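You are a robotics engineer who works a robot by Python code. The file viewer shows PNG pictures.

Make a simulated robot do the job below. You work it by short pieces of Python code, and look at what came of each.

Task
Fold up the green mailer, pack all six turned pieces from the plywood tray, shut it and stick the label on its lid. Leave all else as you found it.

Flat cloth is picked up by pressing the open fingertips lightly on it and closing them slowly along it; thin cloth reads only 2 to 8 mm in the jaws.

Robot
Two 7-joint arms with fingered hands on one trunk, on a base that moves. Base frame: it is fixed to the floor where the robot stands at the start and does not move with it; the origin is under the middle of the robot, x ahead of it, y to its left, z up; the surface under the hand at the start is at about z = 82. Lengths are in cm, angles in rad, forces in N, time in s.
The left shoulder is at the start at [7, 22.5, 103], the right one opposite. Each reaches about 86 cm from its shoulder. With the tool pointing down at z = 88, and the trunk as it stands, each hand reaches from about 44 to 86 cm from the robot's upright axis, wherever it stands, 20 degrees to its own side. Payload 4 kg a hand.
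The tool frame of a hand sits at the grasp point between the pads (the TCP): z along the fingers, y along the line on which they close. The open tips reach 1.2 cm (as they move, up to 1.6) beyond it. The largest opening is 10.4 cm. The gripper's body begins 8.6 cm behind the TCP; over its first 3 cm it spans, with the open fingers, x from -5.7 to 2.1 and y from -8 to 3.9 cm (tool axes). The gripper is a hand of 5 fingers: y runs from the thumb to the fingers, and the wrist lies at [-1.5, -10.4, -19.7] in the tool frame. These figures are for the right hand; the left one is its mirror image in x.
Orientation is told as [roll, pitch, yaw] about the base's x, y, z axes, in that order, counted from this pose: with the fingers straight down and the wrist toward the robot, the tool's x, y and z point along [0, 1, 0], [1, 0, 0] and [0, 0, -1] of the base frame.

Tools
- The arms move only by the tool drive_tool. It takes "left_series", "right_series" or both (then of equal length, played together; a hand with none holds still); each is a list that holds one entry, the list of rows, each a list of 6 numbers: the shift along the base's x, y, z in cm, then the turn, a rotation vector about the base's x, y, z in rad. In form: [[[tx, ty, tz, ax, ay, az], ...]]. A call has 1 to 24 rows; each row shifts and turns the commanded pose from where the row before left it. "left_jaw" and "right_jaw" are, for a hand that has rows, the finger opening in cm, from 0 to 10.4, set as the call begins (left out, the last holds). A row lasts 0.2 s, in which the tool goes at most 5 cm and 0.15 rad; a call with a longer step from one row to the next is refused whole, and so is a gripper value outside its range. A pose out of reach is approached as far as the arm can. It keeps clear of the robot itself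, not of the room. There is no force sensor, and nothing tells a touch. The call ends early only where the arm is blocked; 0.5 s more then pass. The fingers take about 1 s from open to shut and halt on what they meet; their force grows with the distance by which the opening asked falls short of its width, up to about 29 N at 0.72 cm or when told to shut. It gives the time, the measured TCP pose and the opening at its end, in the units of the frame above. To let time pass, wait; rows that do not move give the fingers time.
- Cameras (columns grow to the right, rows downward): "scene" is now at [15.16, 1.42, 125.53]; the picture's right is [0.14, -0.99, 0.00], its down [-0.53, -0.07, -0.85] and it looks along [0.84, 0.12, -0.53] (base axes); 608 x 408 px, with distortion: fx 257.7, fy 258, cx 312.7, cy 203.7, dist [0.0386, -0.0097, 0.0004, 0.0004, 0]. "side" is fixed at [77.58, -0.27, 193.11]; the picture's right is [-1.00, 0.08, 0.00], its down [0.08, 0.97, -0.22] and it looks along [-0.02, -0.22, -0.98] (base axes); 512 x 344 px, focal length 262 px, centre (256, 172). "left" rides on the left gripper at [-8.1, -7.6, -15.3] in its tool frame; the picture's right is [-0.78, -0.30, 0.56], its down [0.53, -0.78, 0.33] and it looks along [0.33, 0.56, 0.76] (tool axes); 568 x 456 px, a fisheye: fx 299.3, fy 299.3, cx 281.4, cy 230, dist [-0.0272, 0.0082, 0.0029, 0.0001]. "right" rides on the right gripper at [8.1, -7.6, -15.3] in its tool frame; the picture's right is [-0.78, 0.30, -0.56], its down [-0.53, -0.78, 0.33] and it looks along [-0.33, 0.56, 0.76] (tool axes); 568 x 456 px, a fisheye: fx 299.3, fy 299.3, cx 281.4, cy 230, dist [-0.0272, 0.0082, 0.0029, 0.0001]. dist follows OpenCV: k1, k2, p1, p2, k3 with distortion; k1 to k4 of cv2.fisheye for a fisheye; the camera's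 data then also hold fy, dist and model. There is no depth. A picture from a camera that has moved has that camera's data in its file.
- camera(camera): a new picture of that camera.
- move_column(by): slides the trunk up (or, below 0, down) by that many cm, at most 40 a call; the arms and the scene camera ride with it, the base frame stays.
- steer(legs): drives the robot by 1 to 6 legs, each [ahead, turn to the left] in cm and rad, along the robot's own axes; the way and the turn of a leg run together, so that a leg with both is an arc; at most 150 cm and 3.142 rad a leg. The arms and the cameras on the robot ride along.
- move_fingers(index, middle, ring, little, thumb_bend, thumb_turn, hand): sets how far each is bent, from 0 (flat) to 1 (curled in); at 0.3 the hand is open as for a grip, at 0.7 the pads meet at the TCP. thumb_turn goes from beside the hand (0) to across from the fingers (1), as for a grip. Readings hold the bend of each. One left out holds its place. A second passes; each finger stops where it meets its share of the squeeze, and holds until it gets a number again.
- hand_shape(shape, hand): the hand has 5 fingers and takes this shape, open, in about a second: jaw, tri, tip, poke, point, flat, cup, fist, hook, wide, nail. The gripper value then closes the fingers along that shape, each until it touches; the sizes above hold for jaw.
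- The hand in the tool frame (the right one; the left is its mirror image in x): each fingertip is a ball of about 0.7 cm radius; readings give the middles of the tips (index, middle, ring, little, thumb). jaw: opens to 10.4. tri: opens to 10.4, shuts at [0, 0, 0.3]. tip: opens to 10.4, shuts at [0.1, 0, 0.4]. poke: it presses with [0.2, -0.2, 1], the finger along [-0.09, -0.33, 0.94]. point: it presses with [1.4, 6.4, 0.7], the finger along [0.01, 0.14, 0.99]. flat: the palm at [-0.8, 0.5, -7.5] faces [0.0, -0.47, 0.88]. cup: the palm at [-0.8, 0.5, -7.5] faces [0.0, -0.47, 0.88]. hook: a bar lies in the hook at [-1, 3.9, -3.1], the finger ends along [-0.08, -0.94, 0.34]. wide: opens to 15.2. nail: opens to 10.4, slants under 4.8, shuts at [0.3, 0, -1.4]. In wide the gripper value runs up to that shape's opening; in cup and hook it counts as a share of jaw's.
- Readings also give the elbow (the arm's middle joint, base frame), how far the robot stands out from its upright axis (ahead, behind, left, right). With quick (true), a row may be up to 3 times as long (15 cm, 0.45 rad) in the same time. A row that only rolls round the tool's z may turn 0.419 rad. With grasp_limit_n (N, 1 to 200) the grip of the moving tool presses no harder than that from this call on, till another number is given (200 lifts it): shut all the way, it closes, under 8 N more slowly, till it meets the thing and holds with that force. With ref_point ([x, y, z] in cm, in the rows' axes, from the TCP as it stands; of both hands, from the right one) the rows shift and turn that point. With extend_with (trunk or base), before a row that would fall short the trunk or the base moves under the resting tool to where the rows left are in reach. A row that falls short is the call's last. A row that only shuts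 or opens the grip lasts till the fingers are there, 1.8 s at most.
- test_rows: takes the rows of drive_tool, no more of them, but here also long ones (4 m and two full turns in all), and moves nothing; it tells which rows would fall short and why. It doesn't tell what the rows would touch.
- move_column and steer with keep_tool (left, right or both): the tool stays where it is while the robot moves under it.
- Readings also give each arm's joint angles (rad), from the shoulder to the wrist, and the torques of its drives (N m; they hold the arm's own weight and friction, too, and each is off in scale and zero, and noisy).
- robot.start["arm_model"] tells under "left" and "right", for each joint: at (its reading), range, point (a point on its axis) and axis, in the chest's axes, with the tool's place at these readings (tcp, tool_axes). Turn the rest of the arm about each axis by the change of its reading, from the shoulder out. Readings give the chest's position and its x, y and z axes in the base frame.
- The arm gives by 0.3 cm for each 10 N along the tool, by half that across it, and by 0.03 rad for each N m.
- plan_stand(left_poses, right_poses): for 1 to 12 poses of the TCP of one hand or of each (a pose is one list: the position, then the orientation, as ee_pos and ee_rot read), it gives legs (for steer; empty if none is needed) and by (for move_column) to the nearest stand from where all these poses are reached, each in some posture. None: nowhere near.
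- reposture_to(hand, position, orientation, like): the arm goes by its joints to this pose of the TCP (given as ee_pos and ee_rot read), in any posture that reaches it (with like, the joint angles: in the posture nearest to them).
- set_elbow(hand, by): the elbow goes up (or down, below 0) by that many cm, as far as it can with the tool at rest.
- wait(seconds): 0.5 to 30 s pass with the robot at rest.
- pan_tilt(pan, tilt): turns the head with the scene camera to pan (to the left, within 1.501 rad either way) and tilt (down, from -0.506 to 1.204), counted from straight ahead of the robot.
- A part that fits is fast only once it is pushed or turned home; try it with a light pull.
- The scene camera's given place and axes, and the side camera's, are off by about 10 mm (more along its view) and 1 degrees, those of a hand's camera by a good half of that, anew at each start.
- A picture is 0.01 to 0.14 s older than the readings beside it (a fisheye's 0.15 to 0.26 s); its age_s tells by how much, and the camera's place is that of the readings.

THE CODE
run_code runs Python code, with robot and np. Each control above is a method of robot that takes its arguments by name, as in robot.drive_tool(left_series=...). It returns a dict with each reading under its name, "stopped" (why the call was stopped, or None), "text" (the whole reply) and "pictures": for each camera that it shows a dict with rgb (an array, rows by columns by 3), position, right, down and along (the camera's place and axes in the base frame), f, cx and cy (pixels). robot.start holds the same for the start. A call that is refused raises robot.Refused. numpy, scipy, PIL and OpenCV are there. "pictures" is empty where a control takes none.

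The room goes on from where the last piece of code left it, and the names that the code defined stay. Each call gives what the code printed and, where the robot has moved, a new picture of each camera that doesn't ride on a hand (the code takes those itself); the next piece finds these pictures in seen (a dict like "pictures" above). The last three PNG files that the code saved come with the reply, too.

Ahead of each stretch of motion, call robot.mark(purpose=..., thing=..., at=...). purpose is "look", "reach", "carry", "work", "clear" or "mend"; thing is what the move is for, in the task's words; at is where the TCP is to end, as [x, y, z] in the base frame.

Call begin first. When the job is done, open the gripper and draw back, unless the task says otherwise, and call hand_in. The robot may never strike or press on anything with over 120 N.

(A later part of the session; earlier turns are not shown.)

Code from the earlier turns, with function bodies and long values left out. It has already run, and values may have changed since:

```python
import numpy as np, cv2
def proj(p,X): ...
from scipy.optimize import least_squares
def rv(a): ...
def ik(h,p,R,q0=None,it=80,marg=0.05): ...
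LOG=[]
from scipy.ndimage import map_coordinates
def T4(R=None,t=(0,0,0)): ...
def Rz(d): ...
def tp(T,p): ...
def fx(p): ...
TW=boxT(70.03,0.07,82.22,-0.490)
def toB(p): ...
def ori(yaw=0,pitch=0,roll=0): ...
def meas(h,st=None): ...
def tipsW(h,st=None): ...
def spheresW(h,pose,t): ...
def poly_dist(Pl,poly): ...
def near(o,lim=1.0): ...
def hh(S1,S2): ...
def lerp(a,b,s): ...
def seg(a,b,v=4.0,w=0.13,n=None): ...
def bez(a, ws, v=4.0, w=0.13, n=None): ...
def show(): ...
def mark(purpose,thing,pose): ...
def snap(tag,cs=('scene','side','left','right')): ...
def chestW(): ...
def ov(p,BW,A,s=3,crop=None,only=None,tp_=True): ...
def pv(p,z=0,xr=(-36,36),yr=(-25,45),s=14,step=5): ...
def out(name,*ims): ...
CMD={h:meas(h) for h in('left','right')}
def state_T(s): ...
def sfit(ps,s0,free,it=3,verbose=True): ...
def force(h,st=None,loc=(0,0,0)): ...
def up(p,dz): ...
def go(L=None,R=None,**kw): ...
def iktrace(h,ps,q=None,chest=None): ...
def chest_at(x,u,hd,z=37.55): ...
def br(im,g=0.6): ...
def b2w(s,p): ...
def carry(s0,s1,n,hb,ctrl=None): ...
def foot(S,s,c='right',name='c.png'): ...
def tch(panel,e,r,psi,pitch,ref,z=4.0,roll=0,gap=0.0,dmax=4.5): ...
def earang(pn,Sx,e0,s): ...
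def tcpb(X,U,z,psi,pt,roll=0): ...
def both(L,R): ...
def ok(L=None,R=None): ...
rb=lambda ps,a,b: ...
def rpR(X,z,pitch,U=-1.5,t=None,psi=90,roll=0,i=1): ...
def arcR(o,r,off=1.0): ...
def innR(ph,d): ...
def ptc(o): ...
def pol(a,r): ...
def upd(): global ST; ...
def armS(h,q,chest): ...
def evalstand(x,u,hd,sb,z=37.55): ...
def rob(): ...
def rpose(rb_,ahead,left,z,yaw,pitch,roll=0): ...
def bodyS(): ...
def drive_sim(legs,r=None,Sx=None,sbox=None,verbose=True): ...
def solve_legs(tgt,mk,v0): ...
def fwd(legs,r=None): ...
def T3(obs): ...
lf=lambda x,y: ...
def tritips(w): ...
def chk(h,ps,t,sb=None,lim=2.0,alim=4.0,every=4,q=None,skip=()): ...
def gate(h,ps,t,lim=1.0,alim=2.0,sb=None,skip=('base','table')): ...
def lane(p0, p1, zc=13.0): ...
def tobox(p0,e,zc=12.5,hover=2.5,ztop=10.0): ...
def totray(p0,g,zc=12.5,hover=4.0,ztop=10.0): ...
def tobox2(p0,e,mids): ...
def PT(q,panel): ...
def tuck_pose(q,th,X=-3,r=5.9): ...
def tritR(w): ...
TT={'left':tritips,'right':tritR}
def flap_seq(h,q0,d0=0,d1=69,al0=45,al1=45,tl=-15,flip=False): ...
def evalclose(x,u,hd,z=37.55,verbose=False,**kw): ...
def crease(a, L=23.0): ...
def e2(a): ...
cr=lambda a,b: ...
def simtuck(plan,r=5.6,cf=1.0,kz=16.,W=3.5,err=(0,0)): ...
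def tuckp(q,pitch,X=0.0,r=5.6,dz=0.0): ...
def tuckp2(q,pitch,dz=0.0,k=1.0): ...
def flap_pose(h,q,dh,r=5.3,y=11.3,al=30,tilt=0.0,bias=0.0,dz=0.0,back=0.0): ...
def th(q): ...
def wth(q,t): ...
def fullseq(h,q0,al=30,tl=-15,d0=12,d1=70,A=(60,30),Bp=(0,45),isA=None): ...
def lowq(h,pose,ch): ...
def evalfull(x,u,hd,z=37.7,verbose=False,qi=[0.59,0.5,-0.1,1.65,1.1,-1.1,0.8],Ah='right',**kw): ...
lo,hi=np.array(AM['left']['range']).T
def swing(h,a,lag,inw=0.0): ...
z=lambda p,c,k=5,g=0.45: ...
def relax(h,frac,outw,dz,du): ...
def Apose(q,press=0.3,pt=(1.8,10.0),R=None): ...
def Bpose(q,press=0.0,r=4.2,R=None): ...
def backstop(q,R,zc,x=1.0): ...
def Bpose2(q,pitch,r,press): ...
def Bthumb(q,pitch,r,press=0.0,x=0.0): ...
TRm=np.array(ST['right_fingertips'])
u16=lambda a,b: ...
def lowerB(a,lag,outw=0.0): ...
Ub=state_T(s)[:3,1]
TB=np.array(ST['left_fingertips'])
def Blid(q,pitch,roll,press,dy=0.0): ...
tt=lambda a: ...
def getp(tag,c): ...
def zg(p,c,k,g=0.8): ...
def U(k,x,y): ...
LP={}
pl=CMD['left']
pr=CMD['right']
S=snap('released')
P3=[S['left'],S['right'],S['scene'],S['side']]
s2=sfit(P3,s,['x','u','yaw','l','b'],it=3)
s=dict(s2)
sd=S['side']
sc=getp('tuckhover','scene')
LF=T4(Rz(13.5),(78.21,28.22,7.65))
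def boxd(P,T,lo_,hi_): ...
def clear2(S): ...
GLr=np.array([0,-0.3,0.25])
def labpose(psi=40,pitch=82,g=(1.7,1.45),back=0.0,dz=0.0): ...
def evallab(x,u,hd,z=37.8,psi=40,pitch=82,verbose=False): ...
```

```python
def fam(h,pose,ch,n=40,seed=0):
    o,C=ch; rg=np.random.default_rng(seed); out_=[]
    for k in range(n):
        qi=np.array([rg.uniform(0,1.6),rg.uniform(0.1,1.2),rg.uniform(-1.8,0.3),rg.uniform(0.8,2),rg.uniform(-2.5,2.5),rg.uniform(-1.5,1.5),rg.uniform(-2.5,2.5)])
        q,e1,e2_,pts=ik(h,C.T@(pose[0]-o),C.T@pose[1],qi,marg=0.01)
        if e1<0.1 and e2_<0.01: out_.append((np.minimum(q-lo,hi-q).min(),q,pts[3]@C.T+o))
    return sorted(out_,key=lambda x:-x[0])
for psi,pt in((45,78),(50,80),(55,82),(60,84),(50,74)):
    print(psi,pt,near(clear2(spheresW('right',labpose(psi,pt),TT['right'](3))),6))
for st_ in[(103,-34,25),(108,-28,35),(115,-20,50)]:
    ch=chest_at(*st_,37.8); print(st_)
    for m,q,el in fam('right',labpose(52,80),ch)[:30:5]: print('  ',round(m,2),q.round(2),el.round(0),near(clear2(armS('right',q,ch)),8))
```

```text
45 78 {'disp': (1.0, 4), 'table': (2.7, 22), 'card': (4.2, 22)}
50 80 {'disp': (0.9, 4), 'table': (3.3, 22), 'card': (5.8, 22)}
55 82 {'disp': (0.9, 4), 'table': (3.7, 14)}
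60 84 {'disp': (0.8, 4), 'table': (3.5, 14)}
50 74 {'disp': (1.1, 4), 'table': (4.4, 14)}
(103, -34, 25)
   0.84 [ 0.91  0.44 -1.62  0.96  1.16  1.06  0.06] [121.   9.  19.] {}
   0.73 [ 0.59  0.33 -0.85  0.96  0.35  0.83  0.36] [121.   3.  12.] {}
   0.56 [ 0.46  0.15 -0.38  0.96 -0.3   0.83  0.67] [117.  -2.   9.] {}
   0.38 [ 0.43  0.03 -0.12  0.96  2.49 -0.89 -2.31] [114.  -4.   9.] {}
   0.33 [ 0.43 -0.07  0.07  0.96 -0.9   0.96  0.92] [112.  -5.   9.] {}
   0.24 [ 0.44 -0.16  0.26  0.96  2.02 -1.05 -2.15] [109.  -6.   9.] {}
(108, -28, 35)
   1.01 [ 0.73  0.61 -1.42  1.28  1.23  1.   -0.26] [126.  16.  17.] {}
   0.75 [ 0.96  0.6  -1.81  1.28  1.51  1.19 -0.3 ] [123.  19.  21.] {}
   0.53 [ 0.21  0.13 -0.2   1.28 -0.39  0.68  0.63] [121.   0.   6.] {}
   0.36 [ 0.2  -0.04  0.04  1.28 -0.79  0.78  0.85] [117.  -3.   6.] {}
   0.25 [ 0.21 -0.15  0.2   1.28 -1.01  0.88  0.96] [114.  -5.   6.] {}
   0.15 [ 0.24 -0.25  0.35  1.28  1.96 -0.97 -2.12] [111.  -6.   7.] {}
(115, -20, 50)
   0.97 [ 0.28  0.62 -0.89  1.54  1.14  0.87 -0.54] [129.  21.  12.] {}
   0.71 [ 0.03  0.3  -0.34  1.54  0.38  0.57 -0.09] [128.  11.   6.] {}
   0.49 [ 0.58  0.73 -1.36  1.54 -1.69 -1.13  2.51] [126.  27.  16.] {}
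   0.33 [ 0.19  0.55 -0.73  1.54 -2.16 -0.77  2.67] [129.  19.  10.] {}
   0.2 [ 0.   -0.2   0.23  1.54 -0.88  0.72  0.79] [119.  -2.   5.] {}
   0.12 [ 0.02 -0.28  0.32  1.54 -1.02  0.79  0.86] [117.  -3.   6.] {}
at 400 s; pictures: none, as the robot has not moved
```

```python
r0=rob(); TRr=(60,-22,40,42,62); TLr=(50,24,42,-5,55)
TRp=rpose(r0,*TRr); TLp=rpose(r0,*TLr)
pr=CMD['right']; pl=CMD['left']
upR=bez(pr,[(up(pr,14)[0],lerp(pr,TRp,0.3)[1]),TRp]); upL=bez(pl,[(up(pl,14)[0],lerp(pl,TLp,0.4)[1]),TLp],n=len(upR))
qR=chk('right',upR,TRm,every=3); qL=chk('left',upL,TB,every=3)
def body(qL,qR,pL,pR):
    ch=chestW(); W=np.vstack([spheresW('left',pL,TT['left'](5)),spheresW('right',pR,TT['right'](3)),armS('left',qL,ch),armS('right',qR,ch)]); x,u,hd=rob(); W[:,:3]=(W[:,:3]-[x,u,0])@Rz(hd); return W
def dsim(legs,Bd,r=None):
    x,u,hd=r or rob(); w={}
    for li,(a,t_) in enumerate(legs):
        n=int(max(abs(a)/2,abs(t_)/0.04))+1
        for k in range(n):
            hm=np.radians(hd)+t_/n/2; x+=-np.sin(hm)*a/n; u+=np.cos(hm)*a/n; hd+=np.degrees(t_/n); W=Bd.copy(); W[:,:3]=Bd[:,:3]@Rz(hd).T+[x,u,0]
            c=clear2(W); c['foot']=(min(np.hypot(x-82,u+10),np.hypot(x+41,u+9))-27,0); c['trunk']=(float(boxd(np.array([[x,u,-1.]]),T4(Rz(-1.1),(0,-11.9,0)),(-45,0,-4),(86,62,0))[0]),0); c['other']=((W[:,0]-W[:,3]+55+np.maximum(W[:,2]-W[:,3]-12,0)*3).min(),0)
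            for kk,v in c.items():
                if kk not in w or v[0]<w[kk][0]: w[kk]=(round(float(v[0]),1),v[1],li)
    print(np.round(legs,2).tolist(),'->',round(x,1),round(u,1),round(hd,1),{k:v for k,v in w.items() if v[0]<25}); return x,u,hd
Bd=body(qL,qR,TLp,TRp); tg=np.array([107,-31,30.])
for a0,a2 in((10,30),(20,35),(0,35)):
    legs=solve_legs(tg,lambda v:[[a0,v[0]],[v[1],0],[a2,v[2]]],[-1.8,80,2.1]); dsim(legs,Bd)
ch=chest_at(107,-31.2,30,37.8); T0=rpose((107,-31,30),*TRr); pre=labpose(52,80,back=7)
ps=bez(T0,[(pre[0]+[7,-3,22],pre[1]),pre],v=3.5)+seg(pre,labpose(52,80),v=2); Q,E,El=iktrace('right',ps,qR,ch)
for p,qq,e_,el in list(zip(ps,Q,E,El))[::2]: print(p[0].round(1),qq.round(2),e_.round(1),el.round(0),near(clear2(np.vstack([spheresW('right',p,TT['right'](3)),armS('right',qq,ch)])),6))
```

```text
0 [-13.2  22.2  16.7] [ 1.38  0.33 -1.33  0.81 -1.12  0.81  2.24] e 0.0 elb [20. -8. 32.] mg 0.73  
  3 [-8.7 19.9 26.5] [ 1.39  0.65 -1.29  1.3  -1.15  0.56  2.47] e 0.0 elb [ 30. -10.  33.] mg 0.54  
  6 [-1.4 16.2 34. ] [ 1.32  0.96 -1.18  1.66 -1.11  0.34  2.53] e 0.0 elb [ 39. -16.  34.] mg 0.47  
  9 [ 7. 12. 40.] [ 0.97  1.21 -0.76  1.89 -0.83  0.19  2.3 ] e 0.0 elb [ 45. -23.  32.] mg 0.62  
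  0 [-10.9   2.6  16.5] [ 0.78  0.13 -1.    1.97 -0.1  -1.71  0.97] e 0.0 elb [-34. -25.  15.] mg 0.3  
  3 [-17.2   0.4  27.1] [ 0.86  0.29 -0.89  2.26 -0.09 -1.76  0.89] e 0.0 elb [-40. -25.  18.] mg 0.25  
  5 [-23.1  -1.6  32.8] [ 0.87  0.46 -0.74  2.42  0.01 -1.71  0.84] e 0.0 elb [-45. -27.  20.] mg 0.09  
  6 [-26.3  -2.7  35.3] [ 0.86  0.56 -0.63  2.48  0.1  -1.65  0.82] e 0.0 elb [-48. -29.  21.] mg 0.03  
  7 [-29.6  -3.8  37.6] [ 0.87  0.7  -0.53  2.5   0.21 -1.55  0.84] e 0.6 elb [-51. -32.  22.] mg 0.01  
  8 [-33.   -4.9  39.9] [ 0.84  0.88 -0.42  2.5   0.34 -1.41  0.88] e 1.2 elb [-55. -36.  25.] mg 0.01  
  9 [-36.5  -6.1  42. ] [ 0.73  1.05 -0.25  2.5   0.45 -1.23  0.9 ] e 1.1 elb [-57. -41.  27.] mg 0.01  
[[10.0, -1.83], [92.31, 0.0], [30.0, 2.17]] -> 107.0 -31.0 30.0 {'table': (21.6, 30, 2), 'wall': (13.4, 20, 2), 'tray': (21.2, 30, 0), 'box': (13.2, 30, 0), 'card': (-3.9, 30, 1), 'foot': (5.6, 0, 2), 'other': (20.6, 0, 0)}
[[20.0, -1.93], [84.1, 0.0], [35.0, 2.27]] -> 107.0 -31.0 30.0 {'table': (21.6, 30, 2), 'wall': (13.4, 20, 2), 'tray': (19.5, 30, 0), 'box': (13.2, 30, 0), 'card': (-5.3, 30, 1), 'foot': (5.6, 0, 2), 'other': (20.6, 0, 0)}
[[0.0, -1.8], [96.04, 0.0], [35.0, 2.14]] -> 107.0 -31.0 30.0 {'table': (21.6, 30, 2), 'wall': (13.4, 20, 2), 'tray': (24.9, 30, 0), 'box': (13.2, 30, 0), 'card': (-0.8, 30, 2), 'foot': (5.6, 0, 2), 'other': (20.6, 0, 0)}
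[95.2 30.1 37.2] [ 0.69  1.14 -0.56  1.98 -0.78  0.09  2.12] 0.0 [143.  10.  27.] {}
[93.3 27.6 31. ] [ 0.31  0.82 -0.28  2.02 -0.89  0.11  1.87] 0.0 [139.   6.  17.] {}
[91.3 26.5 24.5] [ 0.13  0.44 -0.12  1.93 -0.96  0.34  1.6 ] 0.0 [132.  -2.   8.] {}
[89.2 26.2 17.9] [ 0.08  0.18 -0.03  1.74 -0.93  0.57  1.32] 0.0 [126.  -7.   6.] {}
[87.1 26.6 11.3] [ 0.11  0.04  0.04  1.5  -0.87  0.76  1.08] 0.0 [121.  -8.   5.] {}
[84.5 27.8  8. ] [ 0.19 -0.02  0.06  1.29 -0.85  0.85  0.96] 0.0 [119.  -7.   6.] {'disp': (3.7, 1), 'table': (4.3, 14)}
[81.3 29.2  8. ] [ 0.29 -0.05  0.05  1.17 -0.85  0.86  0.91] 0.0 [116.  -5.   7.] {'disp': (2.0, 4), 'table': (3.8, 14)}
at 400 s; pictures: none, as the robot has not moved
```

```python
for TLr in[(58,24,44,-35,30),(58,20,46,-45,25),(60,28,46,-30,20),(56,16,44,-55,30),(62,22,48,-40,35)]:
    TLp=rpose(r0,*TLr); upL=bez(pl,[(up(pl,12)[0],lerp(pl,TLp,0.5)[1]),TLp]); Q,E,El=iktrace('left',upL); qL=Q[-1]
    print(TLr,len(upL),qL.round(2),El[-1].round(0),E.max().round(1),np.minimum(Q-lo,hi-Q).min().round(2),hh(spheresW('left',TLp,TB),spheresW('right',TRp,TRm)))
    legs=solve_legs(tg,lambda v:[[0,v[0]],[v[1],0],[35,v[2]]],[-1.8,80,2.1]); dsim(legs,body(qL,qR,TLp,TRp))
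```

```text
(58, 24, 44, -35, 30) 11 [ 1.12  0.71 -0.18  1.8   1.24 -1.49  0.02] [-52. -29.  29.] 0.0 0.35 (41.4, 0, 0)
[[0.0, -1.8], [96.04, 0.0], [35.0, 2.14]] -> 107.0 -31.0 30.0 {'table': (23.6, 30, 0), 'wall': (13.4, 20, 2), 'box': (15.2, 30, 0), 'card': (-0.9, 30, 2), 'foot': (5.6, 0, 2)}
(58, 20, 46, -45, 25) 11 [ 1.28  0.58 -0.25  1.65  1.3  -1.63 -0.07] [-50. -25.  32.] 0.0 0.36 (37.3, 0, 0)
[[0.0, -1.8], [96.04, 0.0], [35.0, 2.14]] -> 107.0 -31.0 30.0 {'wall': (13.4, 20, 2), 'box': (18.3, 30, 0), 'card': (0.0, 30, 2), 'foot': (5.6, 0, 2)}
(60, 28, 46, -30, 20) 12 [ 1.32  0.62 -0.2   1.57  1.11 -1.74 -0.04] [-51. -25.  33.] 0.0 0.27 (45.7, 0, 0)
[[0.0, -1.8], [96.04, 0.0], [35.0, 2.14]] -> 107.0 -31.0 30.0 {'wall': (13.4, 20, 2), 'box': (19.6, 30, 0), 'card': (0.6, 30, 2), 'foot': (5.6, 0, 2)}
(56, 16, 44, -55, 30) 10 [ 1.18  0.62 -0.29  1.73  1.47 -1.46 -0.13] [-50. -26.  29.] 0.0 0.38 (33.1, 0, 0)
[[0.0, -1.8], [96.04, 0.0], [35.0, 2.14]] -> 107.0 -31.0 30.0 {'table': (24.4, 30, 0), 'wall': (13.4, 20, 2), 'box': (16.0, 30, 0), 'card': (-0.7, 30, 2), 'foot': (5.6, 0, 2)}
(62, 22, 48, -40, 35) 12 [ 1.26  0.64 -0.27  1.6   1.29 -1.39 -0.1 ] [-51. -26.  31.] 0.0 0.37 (40.2, 0, 0)
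[[0.0, -1.8], [96.04, 0.0], [35.0, 2.14]] -> 107.0 -31.0 30.0 {'wall': (13.4, 20, 2), 'box': (18.1, 30, 0), 'card': (-0.1, 30, 2), 'foot': (5.6, 0, 2)}
at 400 s; pictures: none, as the robot has not moved
```

```python
for TLr in[(58,14,41,0,35),(60,10,42,5,30),(58,20,44,-25,30)]:
    TLp=rpose(r0,*TLr); upL=bez(pl,[(up(pl,12)[0],lerp(pl,TLp,0.5)[1]),TLp]); Q,E,El=iktrace('left',upL); qL=Q[-1]
    print(TLr,len(upL),qL.round(2),El[-1].round(0),E.max().round(1),np.minimum(Q-lo,hi-Q).min().round(2),hh(spheresW('left',TLp,TB),spheresW('right',TRp,TRm)))
    for tg,a2,a3 in(((107,-31,30.),35,12),((107,-31,30.),30,20),((109,-30,35.),35,15)):
        legs=solve_legs(np.array(tg),lambda v:[[8,v[0]],[v[1],0],[a2,v[2]],[a3,0]],[-1.8,90,2.1]); dsim(legs,body(qL,qR,TLp,TRp))
```

```text
(58, 14, 41, 0, 35) 9 [ 1.12  0.37 -0.52  2.13  0.25 -1.81  0.64] [-43. -22.  26.] 0.0 0.16 (29.5, 22, 10)
[[8.0, -1.94], [97.59, 0.0], [35.0, 2.28], [12.0, 0.0]] -> 107.0 -31.0 30.0 {'table': (20.9, 30, 0), 'wall': (13.4, 20, 3), 'tray': (24.8, 30, 0), 'box': (12.6, 30, 0), 'card': (8.4, 30, 2), 'foot': (5.6, 0, 3)}
[[8.0, -1.96], [104.26, 0.0], [30.0, 2.3], [20.0, 0.0]] -> 107.0 -31.0 30.0 {'table': (20.9, 30, 0), 'wall': (13.4, 20, 3), 'tray': (24.8, 30, 0), 'box': (12.6, 30, 0), 'card': (9.4, 4, 3), 'foot': (5.6, 0, 3)}
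[[8.0, -1.94], [103.58, 0.0], [35.0, 2.37], [15.0, 0.0]] -> 109.0 -30.0 35.0 {'table': (20.9, 30, 0), 'wall': (12.9, 20, 3), 'tray': (24.8, 30, 0), 'box': (12.6, 30, 0), 'card': (9.4, 4, 3), 'foot': (6.6, 0, 3)}
(60, 10, 42, 5, 30) 9 [ 1.24  0.2  -0.6   1.93  0.15 -1.92  0.67] [-38. -18.  29.] 0.0 0.07 (23.8, 22, 10)
[[8.0, -1.94], [97.59, 0.0], [35.0, 2.28], [12.0, 0.0]] -> 107.0 -31.0 30.0 {'table': (23.8, 30, 0), 'wall': (13.4, 20, 3), 'box': (15.6, 30, 0), 'card': (9.6, 30, 2), 'foot': (5.6, 0, 3)}
[[8.0, -1.96], [104.26, 0.0], [30.0, 2.3], [20.0, 0.0]] -> 107.0 -31.0 30.0 {'table': (23.8, 30, 0), 'wall': (13.4, 20, 3), 'box': (15.6, 30, 0), 'card': (10.5, 30, 3), 'foot': (5.6, 0, 3)}
[[8.0, -1.94], [103.58, 0.0], [35.0, 2.37], [15.0, 0.0]] -> 109.0 -30.0 35.0 {'table': (23.8, 30, 0), 'wall': (12.9, 20, 3), 'box': (15.6, 30, 0), 'card': (10.6, 4, 3), 'foot': (6.6, 0, 3)}
(58, 20, 44, -25, 30) 11 [ 1.14  0.59 -0.24  1.94  0.95 -1.59  0.26] [-49. -26.  28.] 0.0 0.32 (37.8, 0, 0)
[[8.0, -1.94], [97.59, 0.0], [35.0, 2.28], [12.0, 0.0]] -> 107.0 -31.0 30.0 {'table': (23.1, 30, 2), 'wall': (13.4, 20, 3), 'tray': (24.7, 30, 0), 'box': (14.7, 30, 0), 'card': (7.7, 30, 0), 'foot': (5.6, 0, 3)}
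[[8.0, -1.96], [104.26, 0.0], [30.0, 2.3], [20.0, 0.0]] -> 107.0 -31.0 30.0 {'table': (23.1, 30, 0), 'wall': (13.4, 20, 3), 'tray': (24.7, 30, 0), 'box': (14.7, 30, 0), 'card': (7.8, 30, 0), 'foot': (5.6, 0, 3)}
[[8.0, -1.94], [103.58, 0.0], [35.0, 2.37], [15.0, 0.0]] -> 109.0 -30.0 35.0 {'table': (23.1, 30, 2), 'wall': (12.9, 20, 3), 'tray': (24.7, 30, 0), 'box': (14.7, 30, 0), 'card': (7.7, 30, 0), 'foot': (6.6, 0, 3)}
at 400 s; pictures: none, as the robot has not moved
```

```python
sd=S['side']
out('a.png',pv(sd,-82.2,(-60,220),(-200,70),3.4,20),pv(sd,0,(-60,220),(-200,70),3.4,20))
TLr=(58,17,42,-10,33); TLp=rpose(r0,*TLr); upL=bez(pl,[(up(pl,12)[0],lerp(pl,TLp,0.5)[1]),TLp],n=len(upR)); Q,E,El=iktrace('left',upL); qL=Q[-1]; Bd=body(qL,qR,TLp,TRp)
legs=solve_legs(np.array([107,-31,30.]),lambda v:[[8,v[0]],[v[1],0],[35,v[2]],[12,0]],[-1.8,90,2.1]); dsim(legs,Bd)
x,u,hd=rob()
for a_,t_ in legs:
    for k in range(4):
        x,u,hd=fwd([[a_/4,t_/4]],(x,u,hd)); W=Bd[:,:3]@Rz(hd).T+[x,u,0]; i=(W[:,1]-Bd[:,3]).argmin(); print(round(x),round(u),round(hd),'minU',W[i].round(0),'maxX',(W[:,0]+Bd[:,3]).max().round(0))
```

```text
[[8.0, -1.94], [97.59, 0.0], [35.0, 2.28], [12.0, 0.0]] -> 107.0 -31.0 30.0 {'table': (21.3, 30, 2), 'wall': (13.4, 20, 3), 'tray': (24.0, 30, 0), 'box': (12.9, 30, 0), 'card': (8.1, 30, 2), 'foot': (5.6, 0, 3)}
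-4 -49 -17 minU [ 20. -49.  38.] maxX 58.0
-3 -47 -45 minU [ 48. -72.  32.] maxX 61.0
-1 -46 -73 minU [ 32. -91.  32.] maxX 65.0
1 -46 -101 minU [   9. -102.   32.] maxX 65.0
25 -51 -101 minU [  33. -106.   32.] maxX 89.0
49 -55 -101 minU [  57. -111.   32.] maxX 113.0
73 -60 -101 minU [  81. -115.   32.] maxX 137.0
97 -64 -101 minU [ 105. -120.   32.] maxX 161.0
105 -63 -68 minU [ 142. -105.   32.] maxX 172.0
112 -58 -35 minU [166. -73.  32.] maxX 174.0
115 -50 -3 minU [138. -44.  38.] maxX 174.0
113 -41 30 minU [ 90. -47.  38.] maxX 155.0
111 -39 30 minU [ 89. -44.  38.] maxX 153.0
110 -36 30 minU [ 87. -41.  38.] maxX 152.0
108 -34 30 minU [ 86. -39.  38.] maxX 150.0
107 -31 30 minU [ 84. -36.  38.] maxX 149.0
at 400 s; pictures: a.png
```

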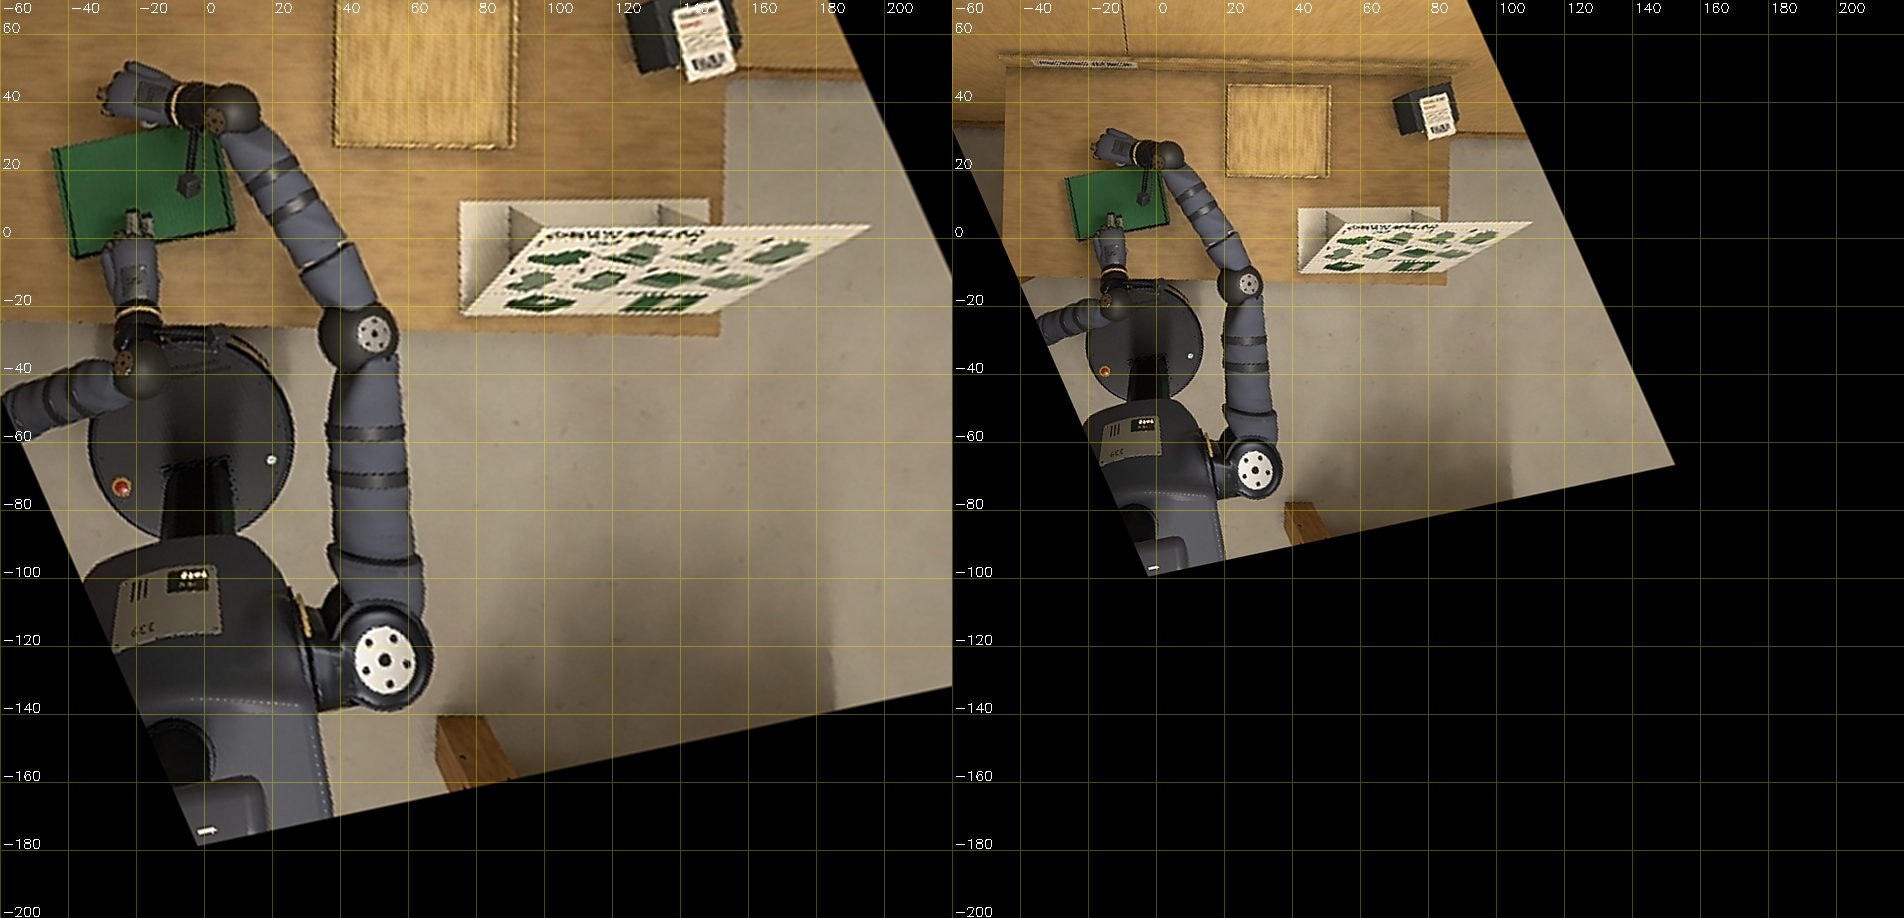

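```python
gate('left',upL,TB,lim=1.5); gate('right',upR,TT['right'](3.2),lim=1.5)
GP0=labpose(52,80)
mark('reach','label',GP0)
go(upL,upR,rj=3.2)
dsim(legs,bodyS())
ST=robot.steer(legs=[[float(v) for v in legs[0]]]); print(ST['stopped'],np.round(rob(),1))
for h in('left','right'): CMD[h]=meas(h)
S=snap('aisle')
out('a.png',cv2.resize(br(S['left']['rgb']),None,fx=1.5,fy=1.5),cv2.resize(br(S['right']['rgb']),None,fx=1.5,fy=1.5))
```

```text
10 {}
10 {}
left p [-30.94   2.9   42.05] ypr [ 0.5 32.8  0. ] err [ 0.09 -0.15  0.05] [-0.2 -0.   0.1] w 4.94 q [1.134, 0.532, -0.417, 2.094, 0.59, -1.667, 0.562] elb [-48. -25.  28.]
right p [ 6.9  12.17 39.95] ypr [52.5 62.   0.1] err [-0.06  0.13 -0.05] [-0.   0.   0.1] w 3.21 q [0.963, 1.204, -0.761, 1.89, -0.813, 0.195, 2.292] elb [ 45. -23.  32.]
[[8.0, -1.94], [97.59, 0.0], [35.0, 2.28], [12.0, 0.0]] -> 107.0 -31.0 30.0 {'table': (22.3, 30, 0), 'wall': (13.2, 13, 3), 'tray': (24.5, 30, 0), 'box': (13.9, 30, 0), 'card': (8.2, 30, 0), 'foot': (5.7, 0, 3)}
None [   1.   -46.3 -100.3]
at 408 s; pictures: scene, side, a.png
```

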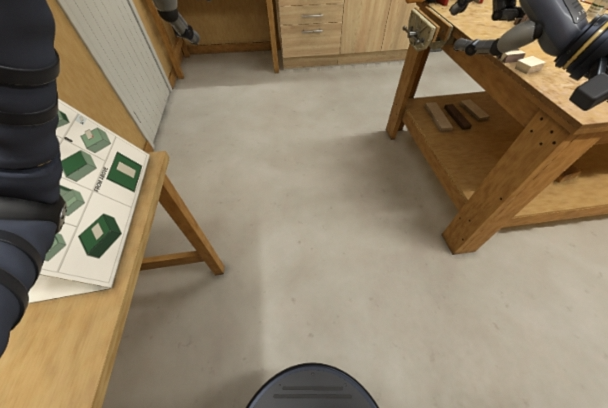

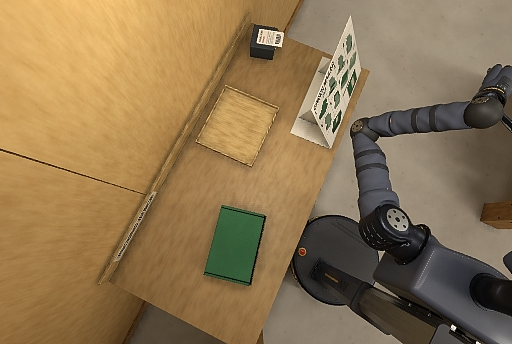

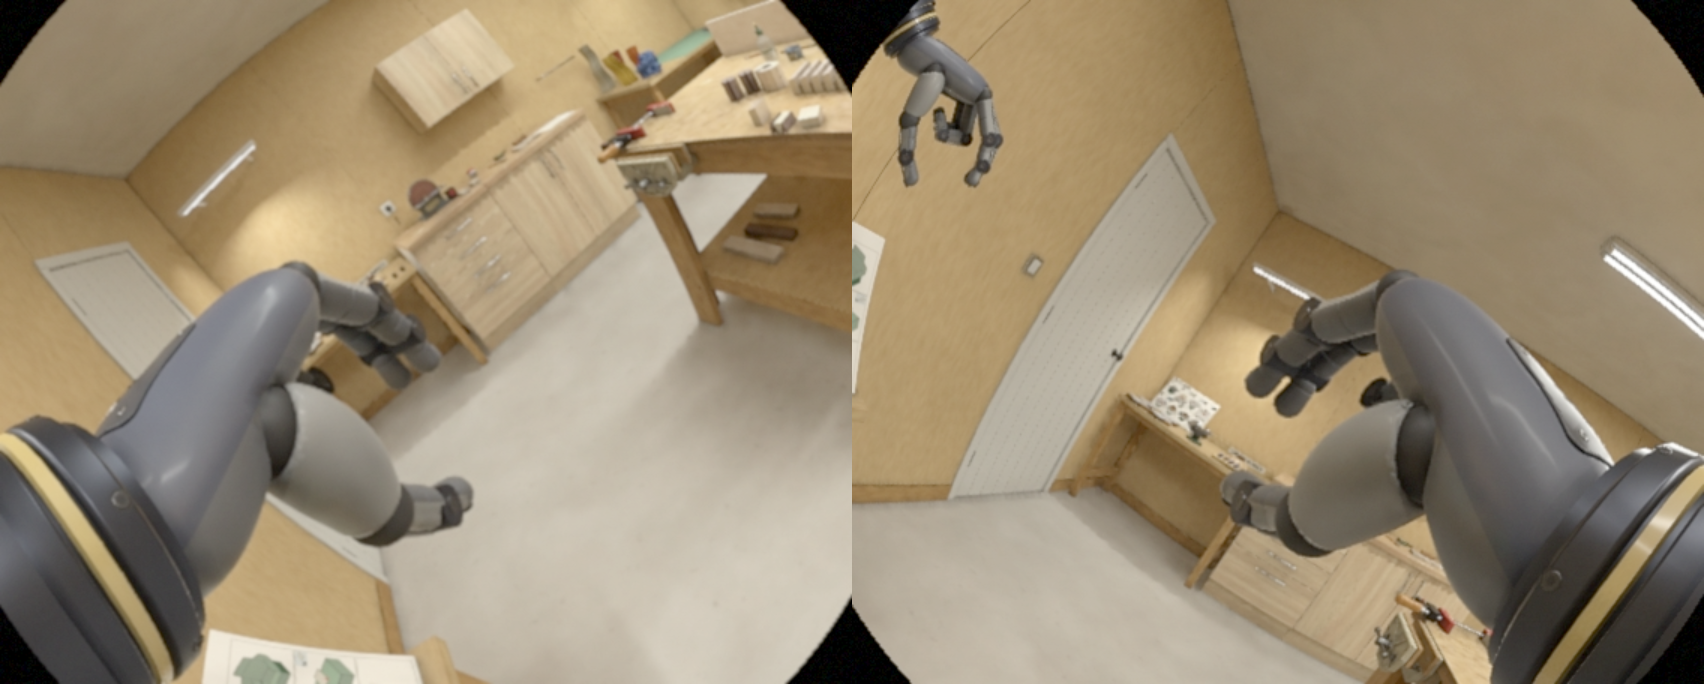

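```python
legs=solve_legs(np.array([107,-31,30.]),lambda v:[[v[0],0],[35,v[1]],[v[2],0]],[97,2.28,12]); dsim(legs,bodyS())
ST=robot.steer(legs=[[float(a_),float(b_)] for a_,b_ in legs]); print(ST['stopped'],np.round(rob(),1))
for h in('left','right'): CMD[h]=meas(h)
show(); S=snap('labstand')
LC=np.array([LP[k] for k in('BL','BR','FR','FL')])
def ovl(p,pts,sc=1.6,crop=None,g=0.75):
    im=ov(dict(p,rgb=br(p['rgb'],g)),None,None,sc,None); uv=(proj(fx(p),toB(np.vstack([np.linspace(pts[i],pts[(i+1)%len(pts)],6) for i in range(len(pts))])))+.5)*sc-.5
    cv2.polylines(im,[np.round(uv*8).astype(np.int32)],True,(255,0,255),1,cv2.LINE_AA,3)
    return im if crop is None else im[int(crop[1]*sc):int(crop[3]*sc),int(crop[0]*sc):int(crop[2]*sc)]
out('a.png',ovl(S['scene'],LC),ovl(S['right'],LC))
```

```text
[[97.15, 0.0], [35.0, 2.27], [11.25, 0.0]] -> 107.0 -31.0 30.0 {'table': (22.4, 30, 1), 'wall': (13.3, 13, 2), 'card': (7.5, 30, 1), 'foot': (5.6, 0, 2)}
None [107.1 -31.2  30.8]
left p [62.72 10.09 42.11] ypr [20.8 32.8 -0. ] err [0. 0. 0.] [0. 0. 0.] w 4.94 q [1.133, 0.532, -0.417, 2.094, 0.59, -1.667, 0.56] elb [ 57. -22.  27.]
right p [95.01 31.83 40.06] ypr [72.8 62.1  0. ] err [0. 0. 0.] [0. 0. 0.] w 3.21 q [0.97, 1.208, -0.77, 1.894, -0.813, 0.192, 2.293] elb [143.  12.  32.]
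at 420 s; pictures: scene, side, a.png
```

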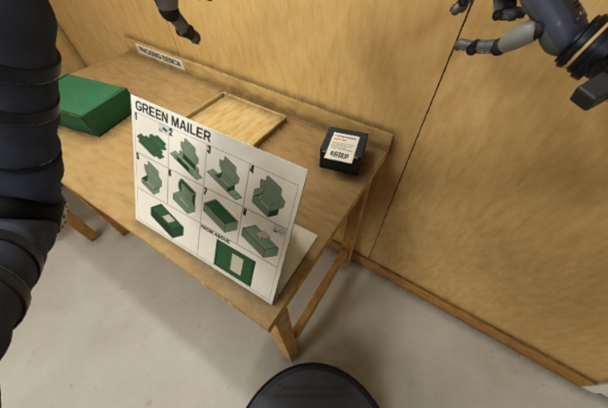

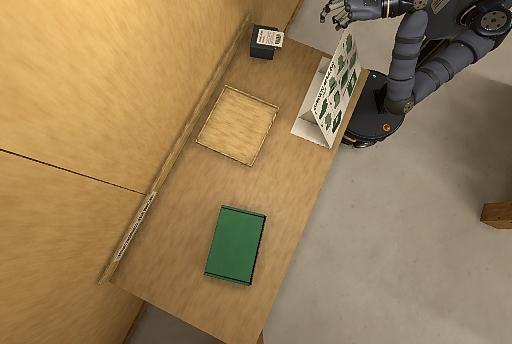

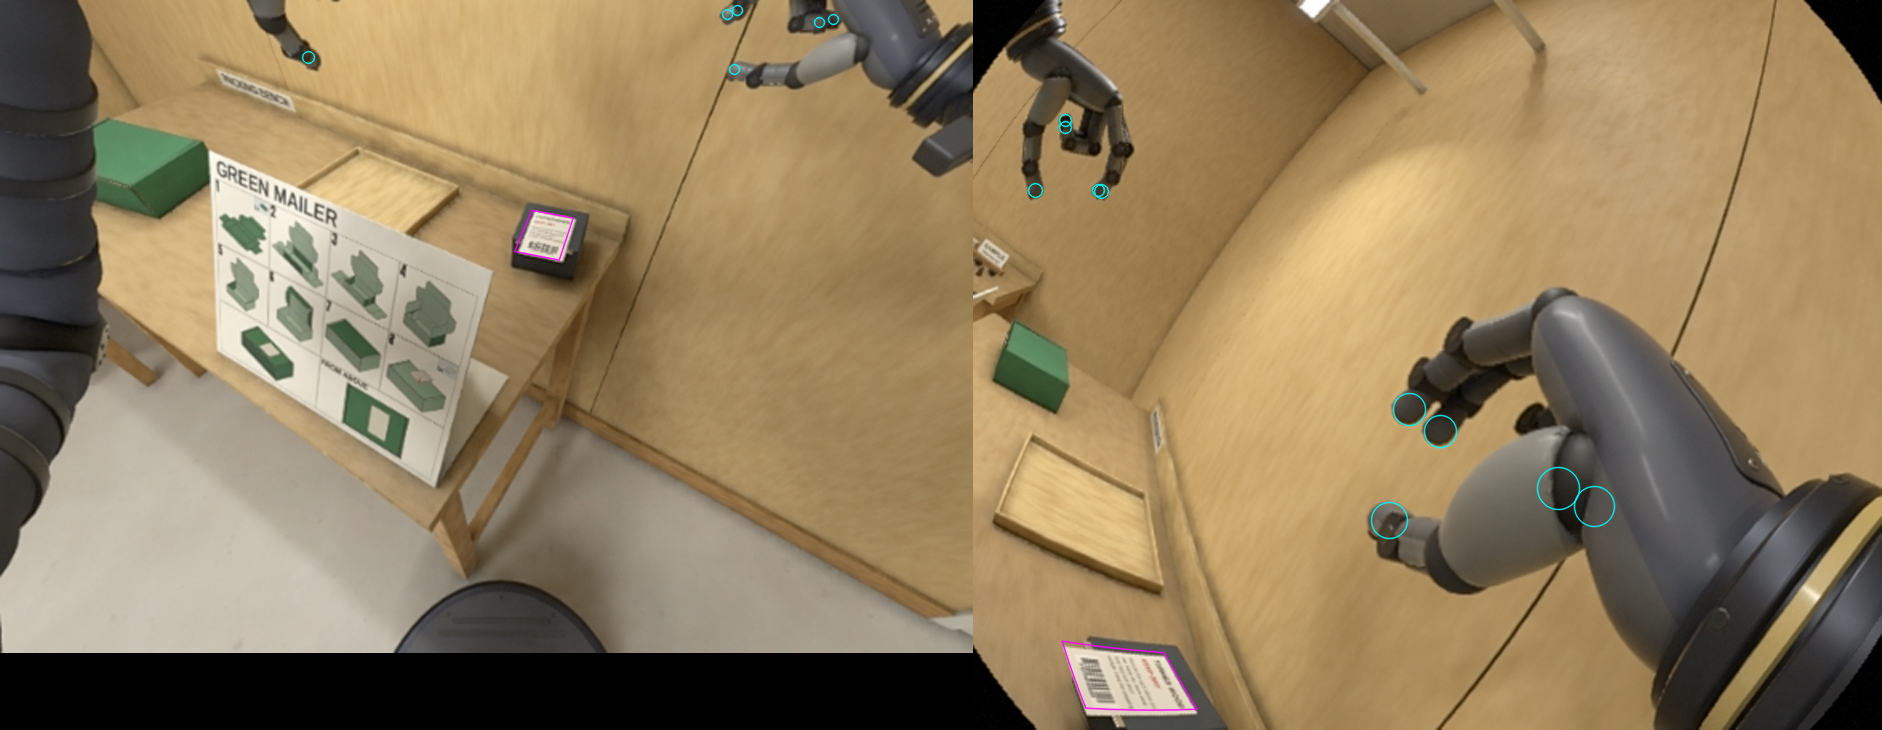

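```python
def label_fit(ps,T0,free=(0,1,2,5),W_=7.62,L_=11.43,rng=1.2,its=(1.5,0.8,0.4),thr=None):
    # edges: white label against darker surroundings
    poly=np.array([(-W_/2,0),(W_/2,0),(W_/2,L_),(-W_/2,L_)]); v=np.zeros(6)
    mk=lambda v:T0@T4(rv(np.radians(v[3:6])),v[:3])
    Sm=[(poly[i]+(poly[(i+1)%4]-poly[i])*t,(poly[(i+1)%4]-poly[i])) for i in range(4) for t in np.linspace(0.1,0.9,12)]
    for rng in its:
        T=TW@mk(v); ob=[]
        for p in ps:
            pc=fx(p); im=p['rgb'].astype(float); B=im[...,2]; cnt=0
            for pt,e_ in Sm:
                X=tp(T,pt); uv=proj(pc,X); dist=np.linalg.norm(X-pc['position']); R_=max(2,rng*p['f']/dist); e_=e_/np.linalg.norm(e_)
                if not(R_+4<uv[0]<B.shape[1]-R_-4 and R_+4<uv[1]<B.shape[0]-R_-4): continue
                tg_=proj(pc,tp(T,pt+0.2*e_))-uv; tg_/=np.linalg.norm(tg_); nn=np.array([-tg_[1],tg_[0]]); 
                if nn@(proj(pc,tp(T,pt+0.2*np.array([e_[1],-e_[0]])))-uv)<0: nn=-nn
                t_=np.arange(-R_-1,R_+1.01,0.25); qq=uv+t_[:,None]*nn; g=sum(map_coordinates(B,[(qq+j*tg_)[:,1],(qq+j*tg_)[:,0]],order=1) for j in(-1,0,1))/3
                hi_=g.max(); lo_=g[-3:].mean()
                if hi_-lo_<45 or hi_<(thr or 120): continue
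                h_=(hi_+lo_)/2; i=np.where((g[:-1]>=h_)&(g[1:]<h_))[0]
                if not len(i): continue
                i=i[-1]; ob.append((pc,pt,uv+(t_[i]+0.25*(g[i]-h_)/(g[i]-g[i+1]))*nn,nn,max(0.5,0.06*p['f']/dist))); cnt+=1
        def res(x):
            w=v.copy(); w[list(free)]=x; T=TW@mk(w); return np.r_[[(proj(pc,tp(T,pt))-uv)@nn/sg for pc,pt,uv,nn,sg in ob],0.3*x/np.array([1,1,1,5,5,5])[list(free)]]
        so=least_squares(res,v[list(free)],loss='soft_l1'); v[list(free)]=so.x
    sd_=np.sqrt(np.diag(np.linalg.inv(so.jac.T@so.jac))); print('n',len(ob),'rms',np.sqrt(np.mean(so.fun**2)).round(2),'d',v.round(2),'sd',sd_.round(2)); return mk(v)
LCf=lambda T:tp(T,np.array([(-3.81,11.43),(3.81,11.43),(3.81,0),(-3.81,0)]))
LF=label_fit([S['scene'],S['right']],LF); print(LF[:3,3].round(2)); Sst=S
pre=labpose(52,80,back=6.5); ps=bez(CMD['right'],[(pre[0]+[6,-3,20],pre[1]),(pre[0]+[2,-1,3],pre[1]),pre],v=3.8); Q,E,El=iktrace('right',ps)
for p,qq,e_,el in zip(ps,Q,E,El): print(p[0].round(1),qq.round(2),e_.round(1),el.round(0),near(clear2(np.vstack([spheresW('right',p,TT['right'](3.2)),armS('right',qq,chestW())])),6))
k=[i for i,p in enumerate(ps) if p[0][2]<23][0]
mark('reach','label',labpose(52,80))
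go(None,ps[:k+1]); rest=ps[k+1:]
S=snap('labway',('scene','right')); LF=label_fit([Sst['scene'],Sst['right'],S['right']],LF); print(LF[:3,3].round(2))
out('a.png',ovl(Sst['scene'],LCf(LF),8,(305,115,385,185)),ovl(S['right'],LCf(LF),2))
```

```text
n 96 rms 0.32 d [ 0.65 -0.1   0.02  0.    0.    0.54] sd [0.04 0.04 0.04 0.3 ]
[78.87 28.28  7.67]
[94.3 30.2 37.1] [ 0.69  1.14 -0.57  1.98 -0.77  0.09  2.11] 0.0 [143.  11.  28.] {}
[93.6 28.9 34. ] [ 0.46  1.   -0.4   2.01 -0.81  0.08  1.98] 0.0 [141.   9.  22.] {}
[92.9 28.  30.8] [ 0.3   0.83 -0.27  2.01 -0.87  0.13  1.86] 0.0 [139.   6.  17.] {}
[92.1 27.2 27.6] [ 0.19  0.64 -0.18  1.98 -0.92  0.22  1.73] 0.0 [136.   2.  12.] {}
[91.3 26.7 24.3] [ 0.12  0.46 -0.11  1.92 -0.94  0.35  1.58] 0.0 [132.  -1.   9.] {}
[90.5 26.5 21. ] [ 0.08  0.31 -0.05  1.85 -0.92  0.47  1.44] 0.0 [129.  -4.   7.] {}
[89.6 26.4 17.6] [ 0.06  0.2  -0.01  1.75 -0.9   0.58  1.31] 0.0 [126.  -6.   6.] {}
[88.6 26.5 14.3] [ 0.07  0.12  0.02  1.63 -0.87  0.68  1.19] 0.0 [124.  -8.   6.] {}
[87.6 26.8 11.1] [ 0.09  0.06  0.05  1.5  -0.85  0.78  1.08] 0.0 [122.  -8.   5.] {}
[86.3 27.4  8. ] [ 0.14  0.02  0.07  1.35 -0.83  0.86  0.98] 0.0 [120.  -7.   6.] {'disp': (4.5, 1), 'table': (4.6, 14)}
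left p [62.7  10.2  42.04] ypr [20.8 32.8 -0. ] err [-0.03  0.11 -0.07] [0. 0. 0.] w 4.94 q [1.134, 0.532, -0.417, 2.094, 0.59, -1.667, 0.56] elb [ 57. -22.  27.]
right p [90.45 26.67 20.9 ] ypr [67.  77.8 -0.1] err [-0.    0.22 -0.06] [0.  0.1 0.1] w 3.21 q [0.087, 0.325, -0.058, 1.843, -0.906, 0.463, 1.433] elb [129.  -4.   7.]
n 144 rms 0.35 d [-0.02  0.   -0.02  0.    0.   -0.03] sd [0.03 0.02 0.02 0.26]
[78.84 28.27  7.65]
at 422 s; pictures: scene, side, a.png
```

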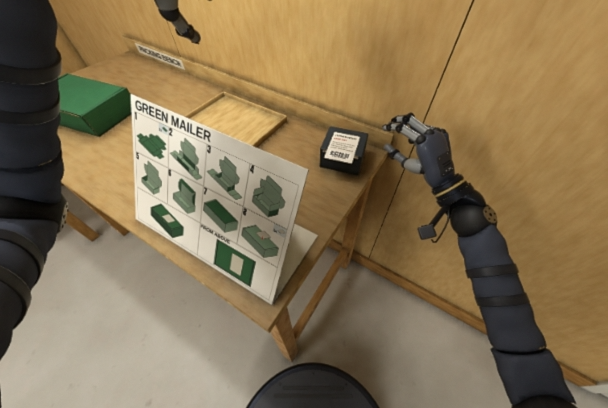

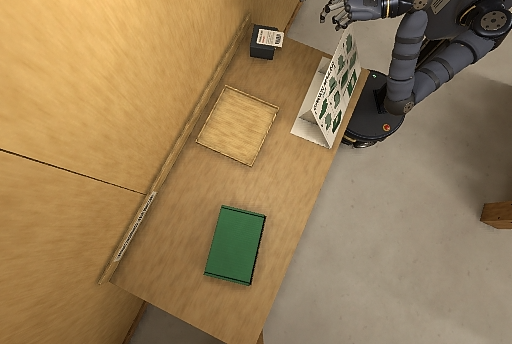

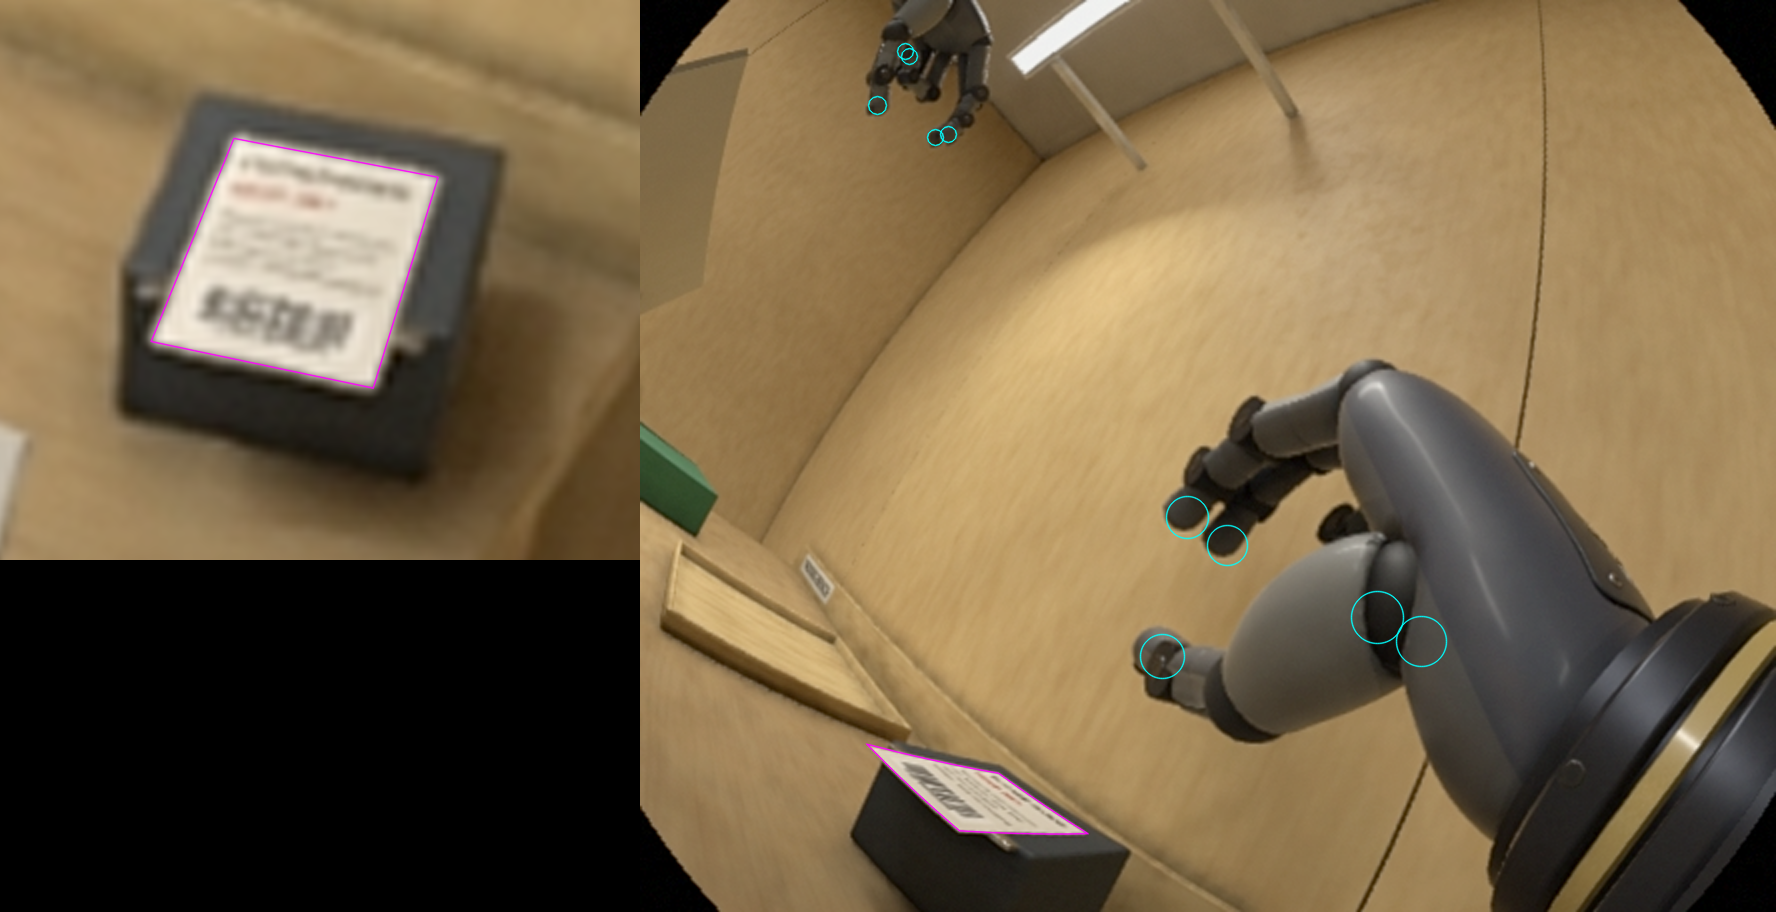

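```python
pre=labpose(52,80,back=5.0); ps=bez(CMD['right'],[(pre[0]+[2.2,-1,3],pre[1]),pre],v=3.5)
print([near(clear2(spheresW('right',p,TT['right'](3.2))),4) for p in ps])
go(None,ps)
S=snap('labpre',('scene','right')); Spre=S
print(((tipsW('right')-LF[:3,3])@LF[:3,:3]).round(2).tolist())
out('a.png',ovl(S['scene'],LCf(LF),8,(305,115,415,195)),ovl(S['right'],LCf(LF),4,(150,190,400,400),0.6))
```

```text
[{}, {}, {}, {}, {'disp': (3.7, 1)}]
left p [62.72 10.18 42.07] ypr [20.8 32.8 -0. ] err [-0.    0.09 -0.04] [0. 0. 0.] w 4.94 q [1.134, 0.532, -0.417, 2.094, 0.59, -1.667, 0.56] elb [ 57. -22.  27.]
right p [84.97 28.25  8.02] ypr [66.2 79.8 -0.1] err [0.08 0.27 0.03] [ 0.  -0.2  0.2] w 3.21 q [0.182, 0.105, -0.068, 1.307, -0.642, 0.789, 0.873] elb [121.  -5.   6.]
[[4.76, -1.63, 2.59], [5.85, -0.22, 2.52], [11.89, -2.97, 0.68], [13.17, -2.34, 0.56], [6.05, -1.62, -2.02]]
at 424 s; pictures: scene, side, a.png
```

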